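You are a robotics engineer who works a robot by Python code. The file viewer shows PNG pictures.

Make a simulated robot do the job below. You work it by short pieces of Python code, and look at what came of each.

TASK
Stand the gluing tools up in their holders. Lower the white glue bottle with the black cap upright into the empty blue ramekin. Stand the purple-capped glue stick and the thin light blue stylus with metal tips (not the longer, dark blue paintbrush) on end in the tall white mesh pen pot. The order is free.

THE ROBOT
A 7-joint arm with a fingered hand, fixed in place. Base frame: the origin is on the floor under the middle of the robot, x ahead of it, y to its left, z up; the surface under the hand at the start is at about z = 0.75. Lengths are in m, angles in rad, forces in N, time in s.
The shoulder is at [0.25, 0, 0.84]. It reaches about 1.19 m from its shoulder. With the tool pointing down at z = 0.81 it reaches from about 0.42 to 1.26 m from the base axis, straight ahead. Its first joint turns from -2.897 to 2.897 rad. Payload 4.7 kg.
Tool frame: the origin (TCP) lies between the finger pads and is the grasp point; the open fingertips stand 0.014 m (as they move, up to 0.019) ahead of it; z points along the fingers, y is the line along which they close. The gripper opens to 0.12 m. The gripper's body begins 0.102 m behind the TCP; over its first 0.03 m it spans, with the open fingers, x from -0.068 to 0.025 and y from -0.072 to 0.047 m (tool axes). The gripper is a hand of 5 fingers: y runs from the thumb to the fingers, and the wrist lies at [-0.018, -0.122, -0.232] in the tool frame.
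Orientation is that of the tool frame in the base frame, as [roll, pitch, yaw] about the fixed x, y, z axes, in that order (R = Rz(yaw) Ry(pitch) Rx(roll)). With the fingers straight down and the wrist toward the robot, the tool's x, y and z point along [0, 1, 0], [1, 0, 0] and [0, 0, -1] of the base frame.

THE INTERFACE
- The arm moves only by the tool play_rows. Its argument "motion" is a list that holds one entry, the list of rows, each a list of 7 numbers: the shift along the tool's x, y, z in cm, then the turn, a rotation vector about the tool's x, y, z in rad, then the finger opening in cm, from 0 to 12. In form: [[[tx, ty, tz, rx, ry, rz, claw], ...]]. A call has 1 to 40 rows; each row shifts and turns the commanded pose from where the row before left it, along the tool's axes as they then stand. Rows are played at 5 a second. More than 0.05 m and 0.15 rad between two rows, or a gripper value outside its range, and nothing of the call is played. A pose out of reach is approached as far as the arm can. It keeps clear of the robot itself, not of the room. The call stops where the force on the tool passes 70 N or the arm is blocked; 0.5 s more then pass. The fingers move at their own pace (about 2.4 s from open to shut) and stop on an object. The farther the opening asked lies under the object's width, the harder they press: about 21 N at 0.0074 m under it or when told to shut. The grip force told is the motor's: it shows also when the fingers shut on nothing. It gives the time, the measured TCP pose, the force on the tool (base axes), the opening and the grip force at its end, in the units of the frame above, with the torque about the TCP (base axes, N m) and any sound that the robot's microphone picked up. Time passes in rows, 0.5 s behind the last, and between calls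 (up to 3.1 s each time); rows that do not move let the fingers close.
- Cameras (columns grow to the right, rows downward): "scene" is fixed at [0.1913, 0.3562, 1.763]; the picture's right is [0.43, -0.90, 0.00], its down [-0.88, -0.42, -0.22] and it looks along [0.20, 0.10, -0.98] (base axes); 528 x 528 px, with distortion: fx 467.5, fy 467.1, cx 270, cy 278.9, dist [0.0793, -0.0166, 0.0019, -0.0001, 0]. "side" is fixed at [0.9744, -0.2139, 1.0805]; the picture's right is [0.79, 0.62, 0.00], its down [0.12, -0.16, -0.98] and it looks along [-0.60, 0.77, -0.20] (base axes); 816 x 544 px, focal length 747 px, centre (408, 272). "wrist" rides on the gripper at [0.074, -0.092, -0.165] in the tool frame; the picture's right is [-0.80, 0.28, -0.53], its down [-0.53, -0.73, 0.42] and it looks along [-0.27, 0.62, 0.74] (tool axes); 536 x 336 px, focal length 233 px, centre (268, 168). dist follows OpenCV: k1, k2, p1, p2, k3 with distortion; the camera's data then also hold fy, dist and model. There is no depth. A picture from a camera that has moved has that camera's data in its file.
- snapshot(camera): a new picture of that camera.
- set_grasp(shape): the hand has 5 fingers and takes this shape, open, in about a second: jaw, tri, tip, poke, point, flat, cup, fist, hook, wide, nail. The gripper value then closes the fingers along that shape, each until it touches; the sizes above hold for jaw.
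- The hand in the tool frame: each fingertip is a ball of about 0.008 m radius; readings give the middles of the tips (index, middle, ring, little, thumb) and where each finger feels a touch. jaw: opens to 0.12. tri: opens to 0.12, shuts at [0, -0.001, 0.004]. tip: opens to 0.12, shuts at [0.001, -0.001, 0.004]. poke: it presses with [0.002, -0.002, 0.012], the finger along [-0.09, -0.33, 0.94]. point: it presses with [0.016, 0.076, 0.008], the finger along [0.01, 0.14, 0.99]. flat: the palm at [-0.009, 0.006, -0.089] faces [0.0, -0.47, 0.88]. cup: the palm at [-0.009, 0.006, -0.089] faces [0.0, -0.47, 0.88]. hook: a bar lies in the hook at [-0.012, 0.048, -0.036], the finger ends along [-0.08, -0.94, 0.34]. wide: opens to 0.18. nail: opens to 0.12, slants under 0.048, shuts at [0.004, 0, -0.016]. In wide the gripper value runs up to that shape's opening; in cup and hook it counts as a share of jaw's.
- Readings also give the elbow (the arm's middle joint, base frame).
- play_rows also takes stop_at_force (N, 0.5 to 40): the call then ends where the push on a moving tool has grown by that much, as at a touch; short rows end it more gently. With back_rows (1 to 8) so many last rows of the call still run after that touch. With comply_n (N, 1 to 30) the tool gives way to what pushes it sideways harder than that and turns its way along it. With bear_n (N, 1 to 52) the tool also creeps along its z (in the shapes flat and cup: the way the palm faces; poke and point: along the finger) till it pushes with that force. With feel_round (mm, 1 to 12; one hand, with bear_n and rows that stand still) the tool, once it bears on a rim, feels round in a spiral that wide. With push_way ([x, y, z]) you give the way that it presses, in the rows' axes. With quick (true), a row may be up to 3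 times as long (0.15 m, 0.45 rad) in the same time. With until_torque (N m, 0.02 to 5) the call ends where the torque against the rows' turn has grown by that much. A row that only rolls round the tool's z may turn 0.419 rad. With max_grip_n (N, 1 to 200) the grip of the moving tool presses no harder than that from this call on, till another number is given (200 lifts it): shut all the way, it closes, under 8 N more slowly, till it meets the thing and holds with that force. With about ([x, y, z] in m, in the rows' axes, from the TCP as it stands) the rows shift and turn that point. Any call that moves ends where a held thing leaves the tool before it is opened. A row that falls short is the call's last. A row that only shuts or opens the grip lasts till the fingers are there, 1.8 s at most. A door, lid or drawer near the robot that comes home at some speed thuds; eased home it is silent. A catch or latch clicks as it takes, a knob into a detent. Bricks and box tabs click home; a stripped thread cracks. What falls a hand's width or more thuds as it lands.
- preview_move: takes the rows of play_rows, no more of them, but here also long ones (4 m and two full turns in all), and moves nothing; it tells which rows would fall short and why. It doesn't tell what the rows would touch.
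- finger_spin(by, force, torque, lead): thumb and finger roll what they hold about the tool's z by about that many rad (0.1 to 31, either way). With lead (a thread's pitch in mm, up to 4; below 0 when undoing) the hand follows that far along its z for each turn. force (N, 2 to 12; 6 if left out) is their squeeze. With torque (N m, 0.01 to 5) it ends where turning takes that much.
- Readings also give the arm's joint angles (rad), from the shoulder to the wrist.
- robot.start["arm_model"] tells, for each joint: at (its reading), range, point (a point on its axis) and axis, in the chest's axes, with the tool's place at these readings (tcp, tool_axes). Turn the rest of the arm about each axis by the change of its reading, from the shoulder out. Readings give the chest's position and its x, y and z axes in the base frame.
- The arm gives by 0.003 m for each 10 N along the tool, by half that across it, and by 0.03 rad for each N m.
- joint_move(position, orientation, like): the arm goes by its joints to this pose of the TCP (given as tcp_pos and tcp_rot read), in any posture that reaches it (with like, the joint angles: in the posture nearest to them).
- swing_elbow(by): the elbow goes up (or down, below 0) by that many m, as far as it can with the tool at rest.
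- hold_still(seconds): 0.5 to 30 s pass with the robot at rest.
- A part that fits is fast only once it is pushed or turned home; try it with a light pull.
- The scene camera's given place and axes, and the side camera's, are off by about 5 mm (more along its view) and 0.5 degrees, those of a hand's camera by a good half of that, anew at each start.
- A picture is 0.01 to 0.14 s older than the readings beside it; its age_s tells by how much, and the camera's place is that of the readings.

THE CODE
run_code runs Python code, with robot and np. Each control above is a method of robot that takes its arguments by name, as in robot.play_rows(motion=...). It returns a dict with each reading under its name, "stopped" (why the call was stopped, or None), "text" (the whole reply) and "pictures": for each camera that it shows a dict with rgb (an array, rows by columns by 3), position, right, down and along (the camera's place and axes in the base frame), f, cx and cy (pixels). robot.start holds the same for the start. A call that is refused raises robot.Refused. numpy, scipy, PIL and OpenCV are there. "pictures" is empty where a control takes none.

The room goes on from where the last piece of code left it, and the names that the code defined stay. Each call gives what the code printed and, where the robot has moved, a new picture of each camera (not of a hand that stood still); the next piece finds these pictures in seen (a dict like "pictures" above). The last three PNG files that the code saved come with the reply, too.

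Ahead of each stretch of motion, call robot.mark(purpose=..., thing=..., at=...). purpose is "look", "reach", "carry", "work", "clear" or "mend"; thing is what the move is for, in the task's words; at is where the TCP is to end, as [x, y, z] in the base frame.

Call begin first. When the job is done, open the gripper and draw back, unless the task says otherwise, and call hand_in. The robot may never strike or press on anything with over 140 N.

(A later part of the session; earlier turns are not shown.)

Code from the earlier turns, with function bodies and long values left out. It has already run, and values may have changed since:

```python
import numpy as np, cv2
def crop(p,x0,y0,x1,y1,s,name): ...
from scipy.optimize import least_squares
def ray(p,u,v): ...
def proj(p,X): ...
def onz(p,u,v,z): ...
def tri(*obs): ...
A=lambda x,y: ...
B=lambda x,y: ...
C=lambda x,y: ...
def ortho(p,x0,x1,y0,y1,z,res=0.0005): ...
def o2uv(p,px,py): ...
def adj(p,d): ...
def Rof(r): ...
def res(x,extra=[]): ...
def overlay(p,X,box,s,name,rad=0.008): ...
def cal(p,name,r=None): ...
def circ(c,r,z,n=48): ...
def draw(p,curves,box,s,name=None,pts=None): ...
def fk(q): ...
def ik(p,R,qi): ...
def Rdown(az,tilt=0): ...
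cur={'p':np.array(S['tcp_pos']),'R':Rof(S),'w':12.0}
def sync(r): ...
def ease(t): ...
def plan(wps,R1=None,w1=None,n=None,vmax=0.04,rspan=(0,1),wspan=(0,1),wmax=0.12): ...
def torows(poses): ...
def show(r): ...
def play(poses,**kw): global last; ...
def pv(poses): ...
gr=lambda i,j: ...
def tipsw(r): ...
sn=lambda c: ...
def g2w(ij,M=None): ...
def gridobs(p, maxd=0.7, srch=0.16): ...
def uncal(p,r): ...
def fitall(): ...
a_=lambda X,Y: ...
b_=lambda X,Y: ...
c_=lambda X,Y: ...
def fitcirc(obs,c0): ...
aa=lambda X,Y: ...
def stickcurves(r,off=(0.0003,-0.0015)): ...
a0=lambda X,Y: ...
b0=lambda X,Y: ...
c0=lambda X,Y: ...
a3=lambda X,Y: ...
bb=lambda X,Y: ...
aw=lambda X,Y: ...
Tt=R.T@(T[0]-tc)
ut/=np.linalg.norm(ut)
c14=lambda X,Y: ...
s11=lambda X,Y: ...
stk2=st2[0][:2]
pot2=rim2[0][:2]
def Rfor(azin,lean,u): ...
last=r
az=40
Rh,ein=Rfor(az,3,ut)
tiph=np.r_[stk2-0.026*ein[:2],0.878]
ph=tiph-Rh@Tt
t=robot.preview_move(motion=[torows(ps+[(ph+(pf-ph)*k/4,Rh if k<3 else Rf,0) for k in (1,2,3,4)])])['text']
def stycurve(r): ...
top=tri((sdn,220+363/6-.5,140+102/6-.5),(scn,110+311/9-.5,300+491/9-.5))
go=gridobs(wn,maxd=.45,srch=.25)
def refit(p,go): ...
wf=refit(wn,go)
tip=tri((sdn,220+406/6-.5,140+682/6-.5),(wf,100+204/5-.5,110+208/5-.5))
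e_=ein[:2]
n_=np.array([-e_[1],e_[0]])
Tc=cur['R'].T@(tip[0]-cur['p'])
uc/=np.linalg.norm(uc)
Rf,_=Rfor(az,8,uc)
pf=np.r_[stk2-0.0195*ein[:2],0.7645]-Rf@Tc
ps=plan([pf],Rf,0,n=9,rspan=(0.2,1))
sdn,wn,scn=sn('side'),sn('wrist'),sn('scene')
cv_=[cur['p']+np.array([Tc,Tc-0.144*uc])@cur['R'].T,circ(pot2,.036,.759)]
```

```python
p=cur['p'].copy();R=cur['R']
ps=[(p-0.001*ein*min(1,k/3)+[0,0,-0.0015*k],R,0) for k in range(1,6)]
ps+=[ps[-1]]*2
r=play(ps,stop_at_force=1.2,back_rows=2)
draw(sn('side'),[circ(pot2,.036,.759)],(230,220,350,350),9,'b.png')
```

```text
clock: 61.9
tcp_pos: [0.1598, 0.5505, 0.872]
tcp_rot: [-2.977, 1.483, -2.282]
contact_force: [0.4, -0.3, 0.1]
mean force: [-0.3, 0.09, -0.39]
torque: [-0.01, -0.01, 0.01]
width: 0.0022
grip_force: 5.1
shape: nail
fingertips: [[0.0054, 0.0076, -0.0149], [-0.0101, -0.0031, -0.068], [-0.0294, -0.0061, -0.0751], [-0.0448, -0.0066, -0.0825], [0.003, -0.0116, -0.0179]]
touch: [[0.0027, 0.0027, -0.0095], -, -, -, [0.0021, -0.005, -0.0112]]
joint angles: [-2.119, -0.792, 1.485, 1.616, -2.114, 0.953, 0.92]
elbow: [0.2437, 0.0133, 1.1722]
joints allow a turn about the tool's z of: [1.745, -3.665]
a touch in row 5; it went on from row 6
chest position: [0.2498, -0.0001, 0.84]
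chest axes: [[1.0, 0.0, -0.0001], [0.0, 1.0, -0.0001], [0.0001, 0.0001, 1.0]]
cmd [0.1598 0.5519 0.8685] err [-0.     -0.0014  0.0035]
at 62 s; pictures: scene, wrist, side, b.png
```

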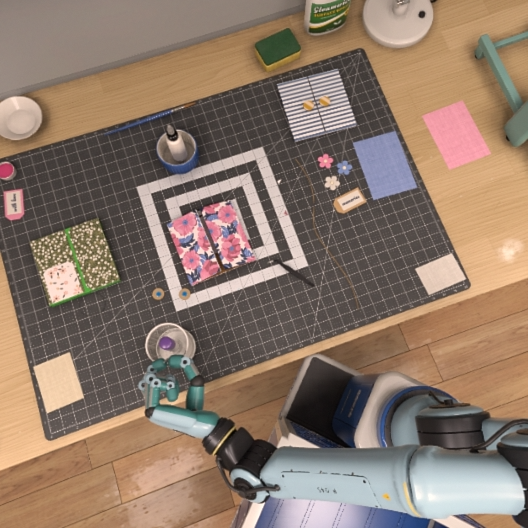

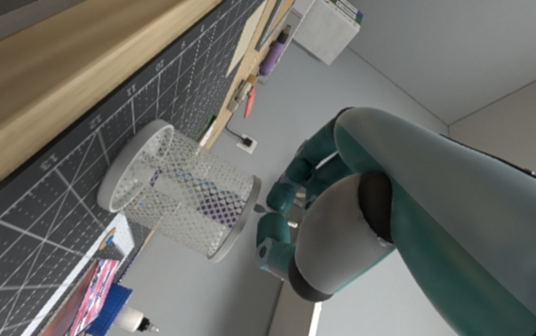

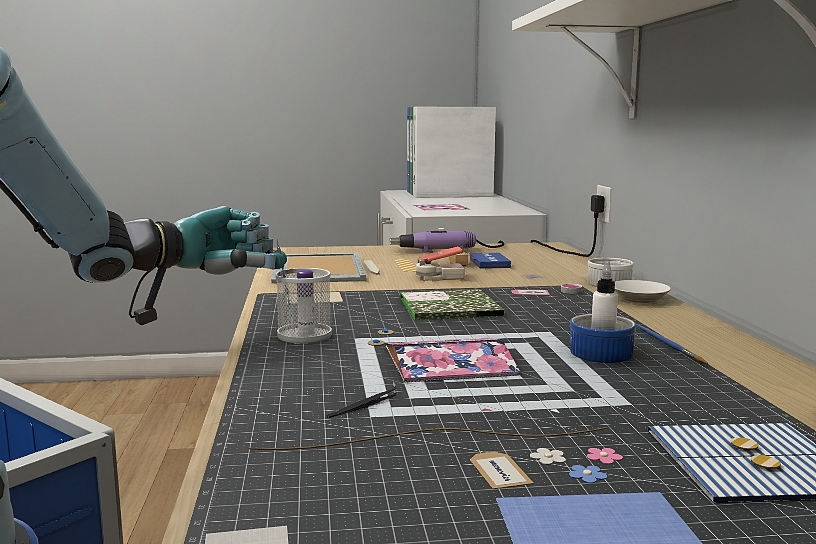

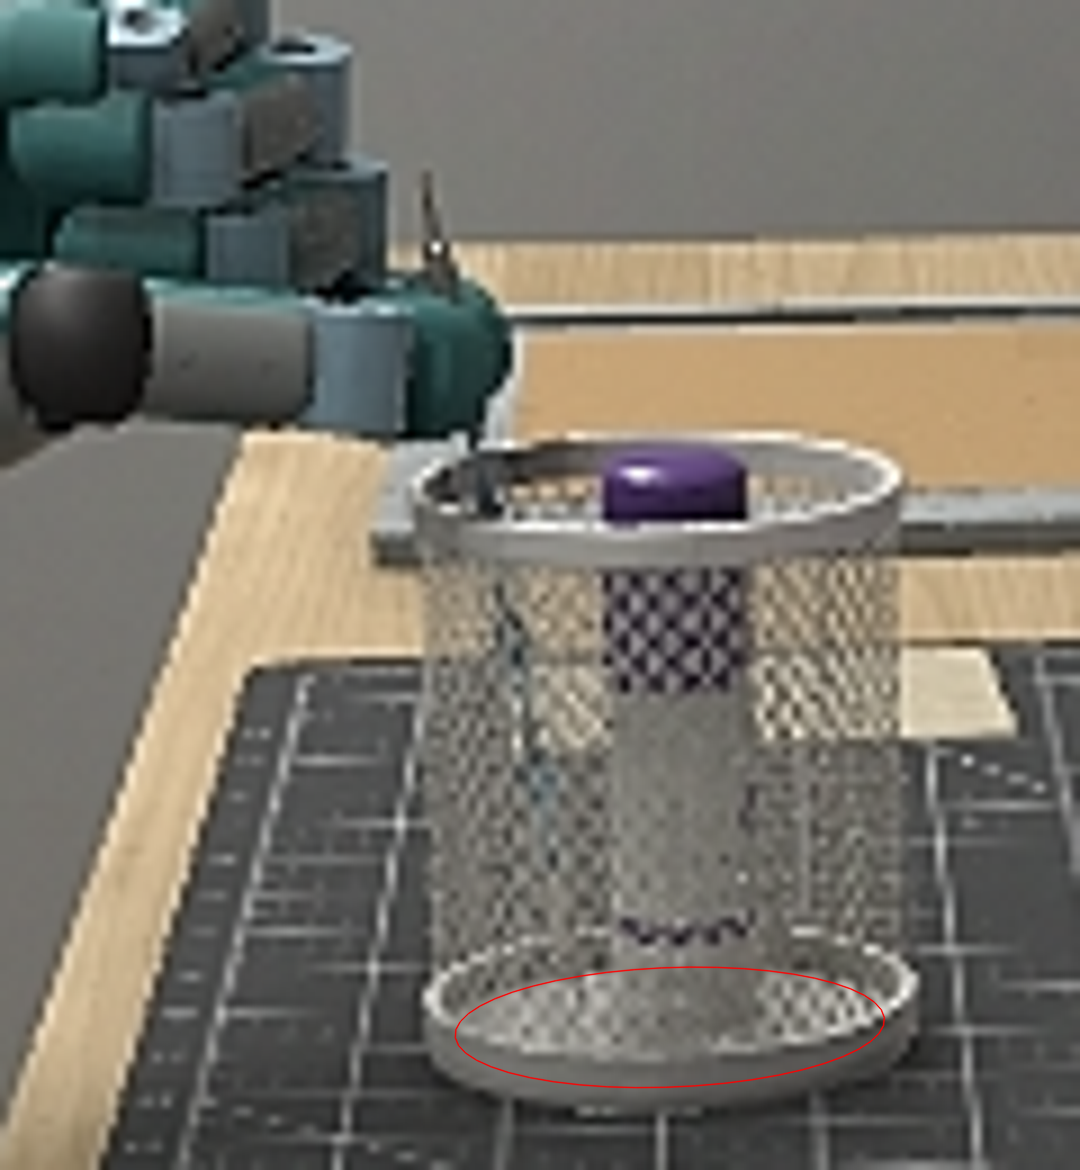

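```python
sync(last)
robot.mark(purpose='clear',thing='light blue stylus',at=[float(v) for v in cur['p']-0.075*ein+[0,0,0.075]])
r=robot.play_rows(motion=[[[0,0,0,0,0,0,w] for w in (1.2,2.2,3.2,4.2)]]); show(r); last=r; cur['w']=4.2
draw(sn('side'),[],(230,220,350,350),9,'b.png'); draw(sn('scene'),[],(125,310,215,400),11,'c.png')
```

```text
clock: 64.7
tcp_pos: [0.1598, 0.5505, 0.872]
tcp_rot: [-2.977, 1.483, -2.282]
contact_force: [-0.4, -0.2, 0.0]
mean force: [-0.12, -0.14, -0.02]
torque: [-0.01, -0.01, -0.02]
width: 0.042
grip_force: 0.1
shape: nail
fingertips: [[0.0017, 0.0301, -0.0144], [-0.0113, -0.0043, -0.0562], [-0.0294, -0.0091, -0.0656], [-0.043, -0.0098, -0.0744], [0.0019, -0.0303, -0.0158]]
joint angles: [-2.119, -0.792, 1.485, 1.614, -2.114, 0.953, 0.92]
elbow: [0.2437, 0.0133, 1.1722]
joints allow a turn about the tool's z of: [1.745, -3.665]
chest position: [0.2498, -0.0001, 0.84]
chest axes: [[1.0, 0.0, -0.0001], [0.0, 1.0, -0.0001], [0.0001, 0.0001, 1.0]]
at 65 s; pictures: scene, wrist, side, b.png, c.png
```

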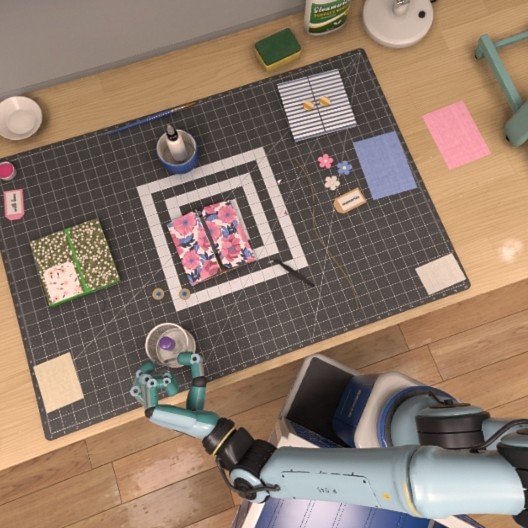

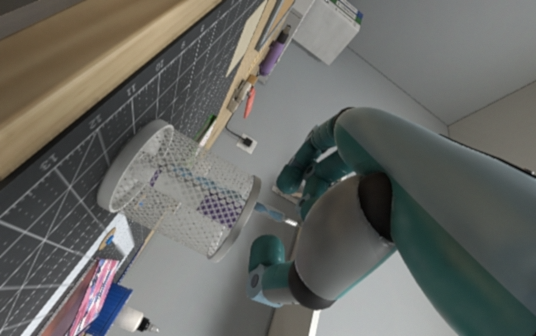

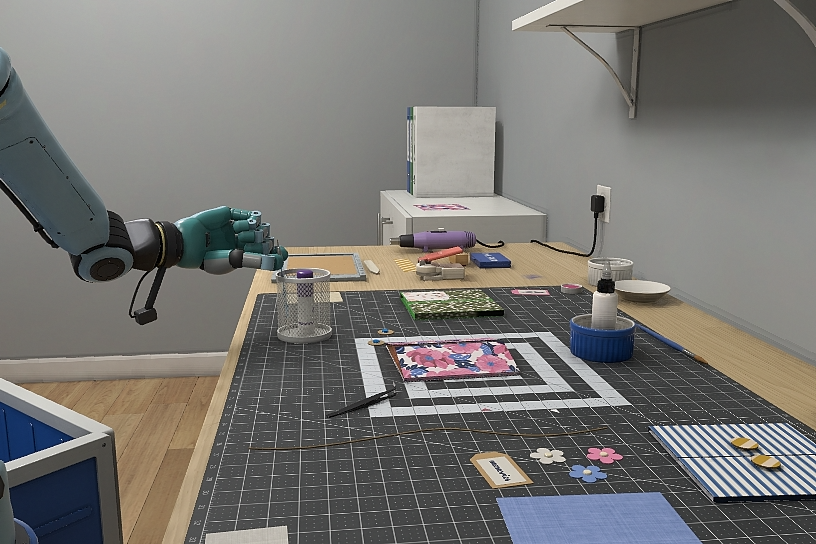

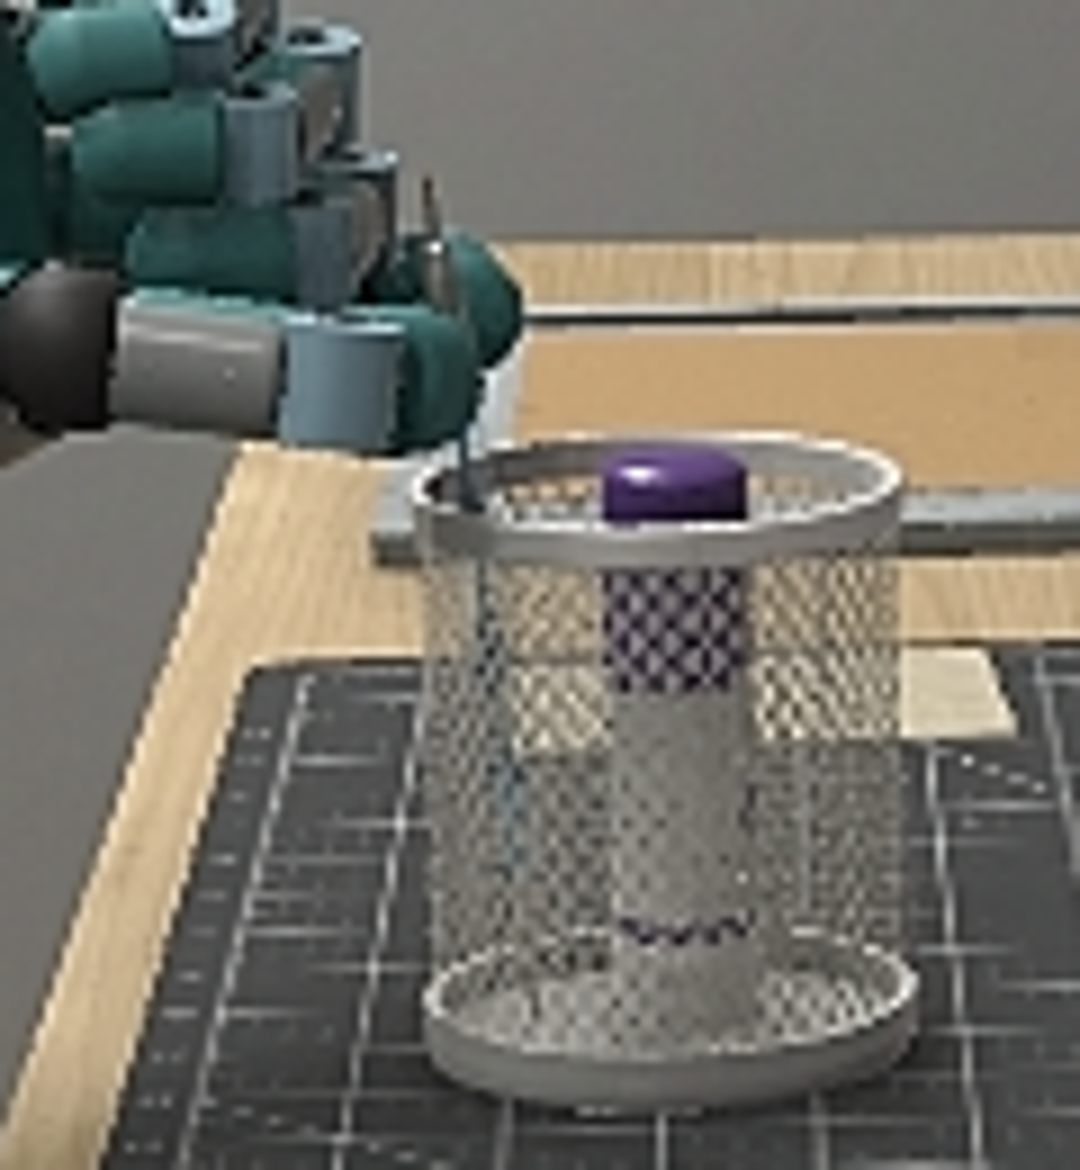

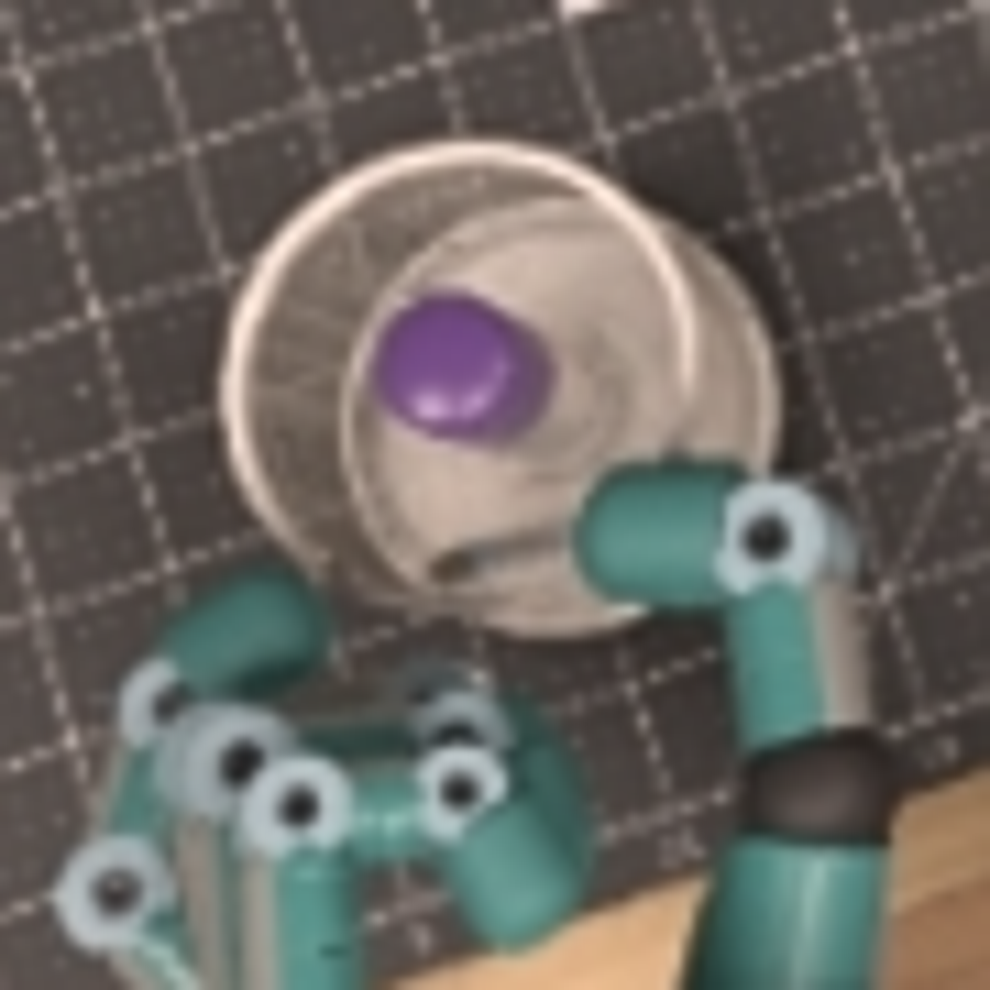

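```python
p=cur['p'].copy()
ps=plan([p-0.035*ein+[0,0,0.02],p-0.075*ein+[0,0,0.095]],None,10.0,n=10,wspan=(0.35,1))
t=robot.preview_move(motion=[torows(ps)])['text']; print(t)
assert 'every row is in reach' in t
r=play(ps)
sdn,scn=sn('side'),sn('scene')
draw(sdn,[],(250,220,350,350),9,'b.png'); draw(scn,[],(125,310,215,400),11,'c.png'); draw(sdn,[],(555,245,665,375),8,'a.png')
```

```text
every row is in reach
fingertips at the last pose, as now bent (base frame): [[0.07, 0.516, 0.967], [0.061, 0.465, 0.984], [0.058, 0.456, 1.004], [0.053, 0.451, 1.017], [0.108, 0.47, 0.968]]
clock: 67.3
tcp_pos: [0.102, 0.5034, 0.9681]
tcp_rot: [-2.977, 1.483, -2.282]
contact_force: [-0.3, -0.5, 0.3]
torque: [-0.01, -0.02, -0.02]
width: 0.0975
grip_force: 0.0
shape: nail
fingertips: [[0.0, 0.0572, 0.005], [-0.0113, -0.0043, -0.0562], [-0.0294, -0.0091, -0.0656], [-0.043, -0.0098, -0.0744], [-0.0008, -0.0568, 0.0042]]
joint angles: [-2.325, -0.81, 1.288, 1.662, -1.845, 1.038, 0.66]
elbow: [0.2685, -0.0192, 1.2055]
joints allow a turn about the tool's z of: [1.571, -3.142]
chest position: [0.2498, -0.0002, 0.84]
chest axes: [[1.0, 0.0, -0.0001], [0.0, 1.0, -0.0001], [0.0001, 0.0001, 1.0]]
cmd [0.1023 0.5023 0.967 ] err [-0.0003  0.0011  0.0011]
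at 67 s; pictures: scene, wrist, side, b.png, c.png, a.png
```

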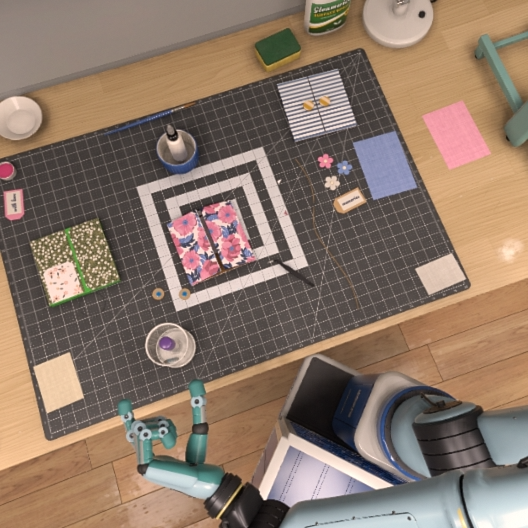

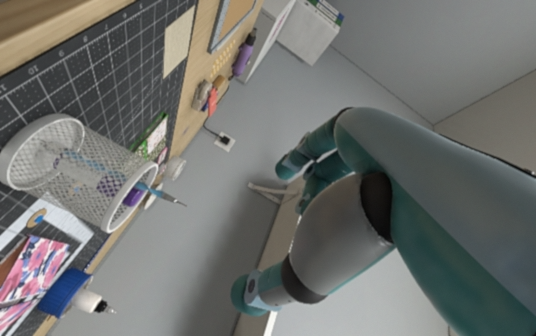

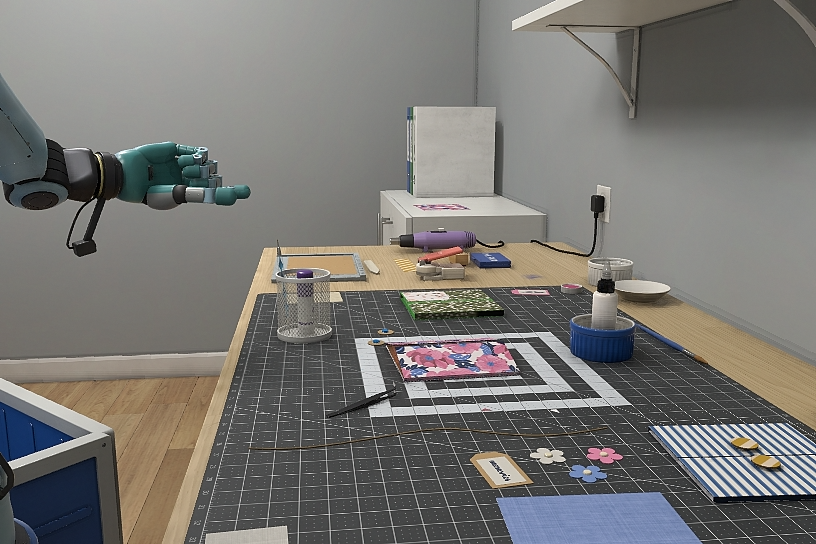

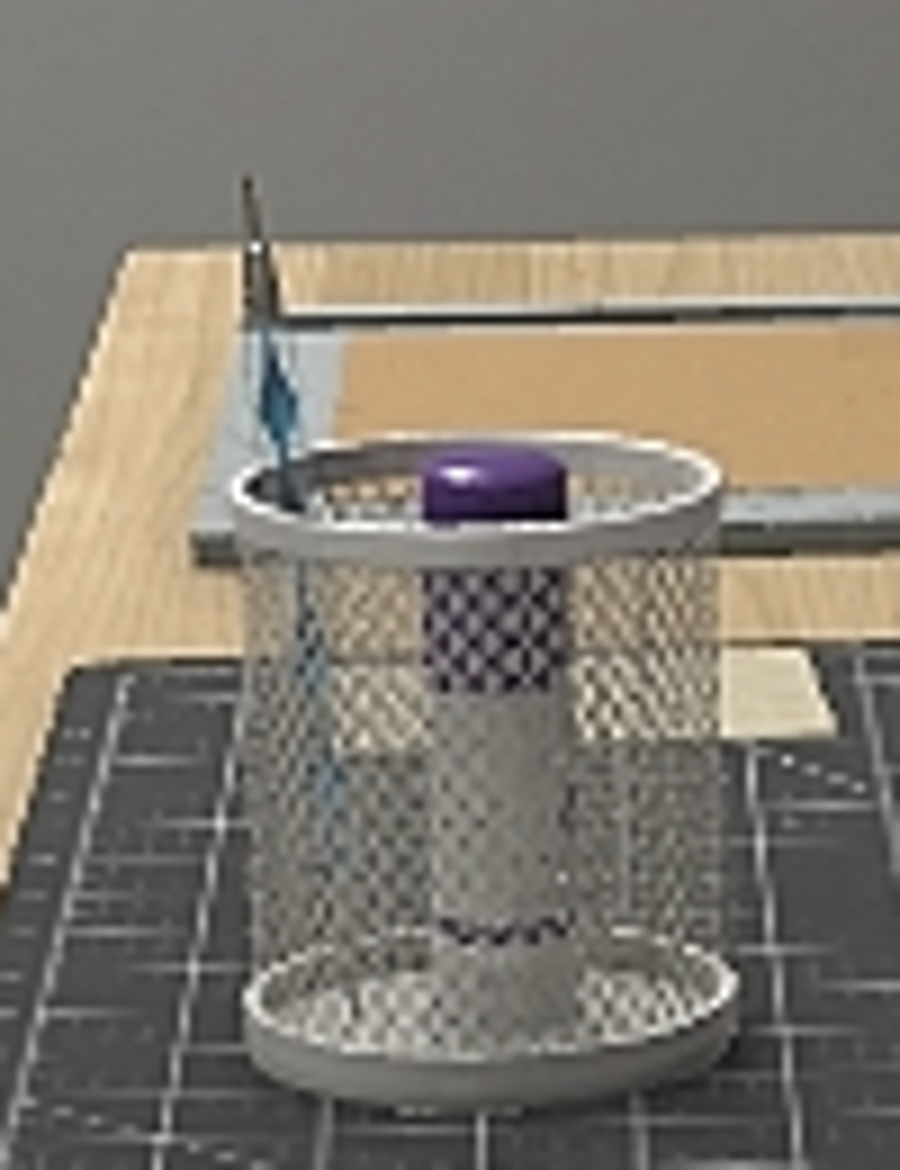

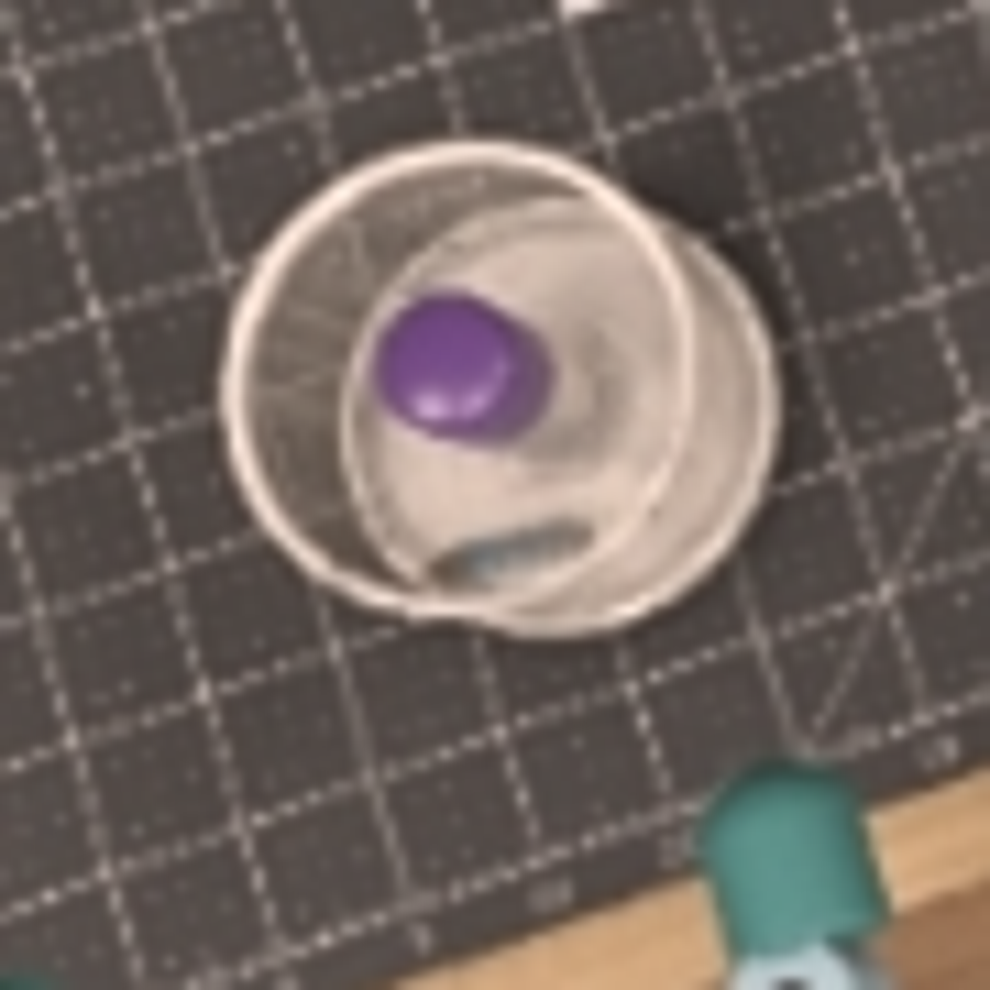

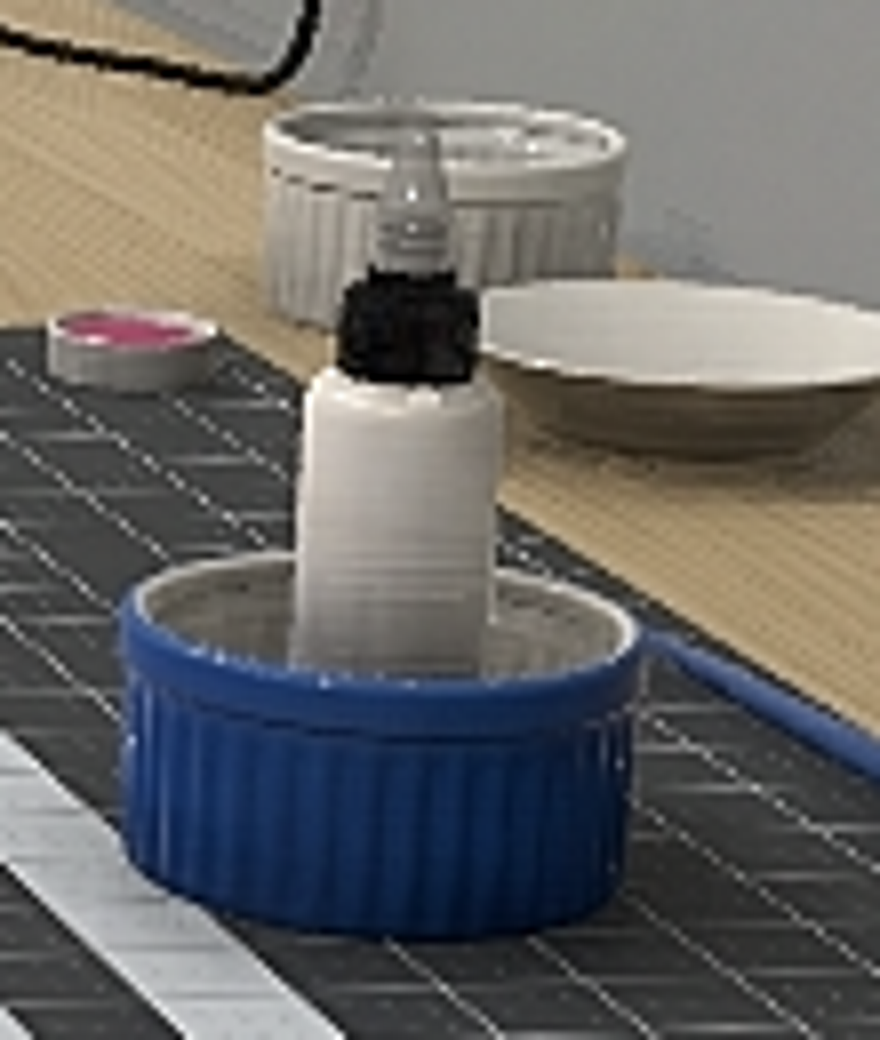

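Request:
hand_in()

```text
Handed in.
```

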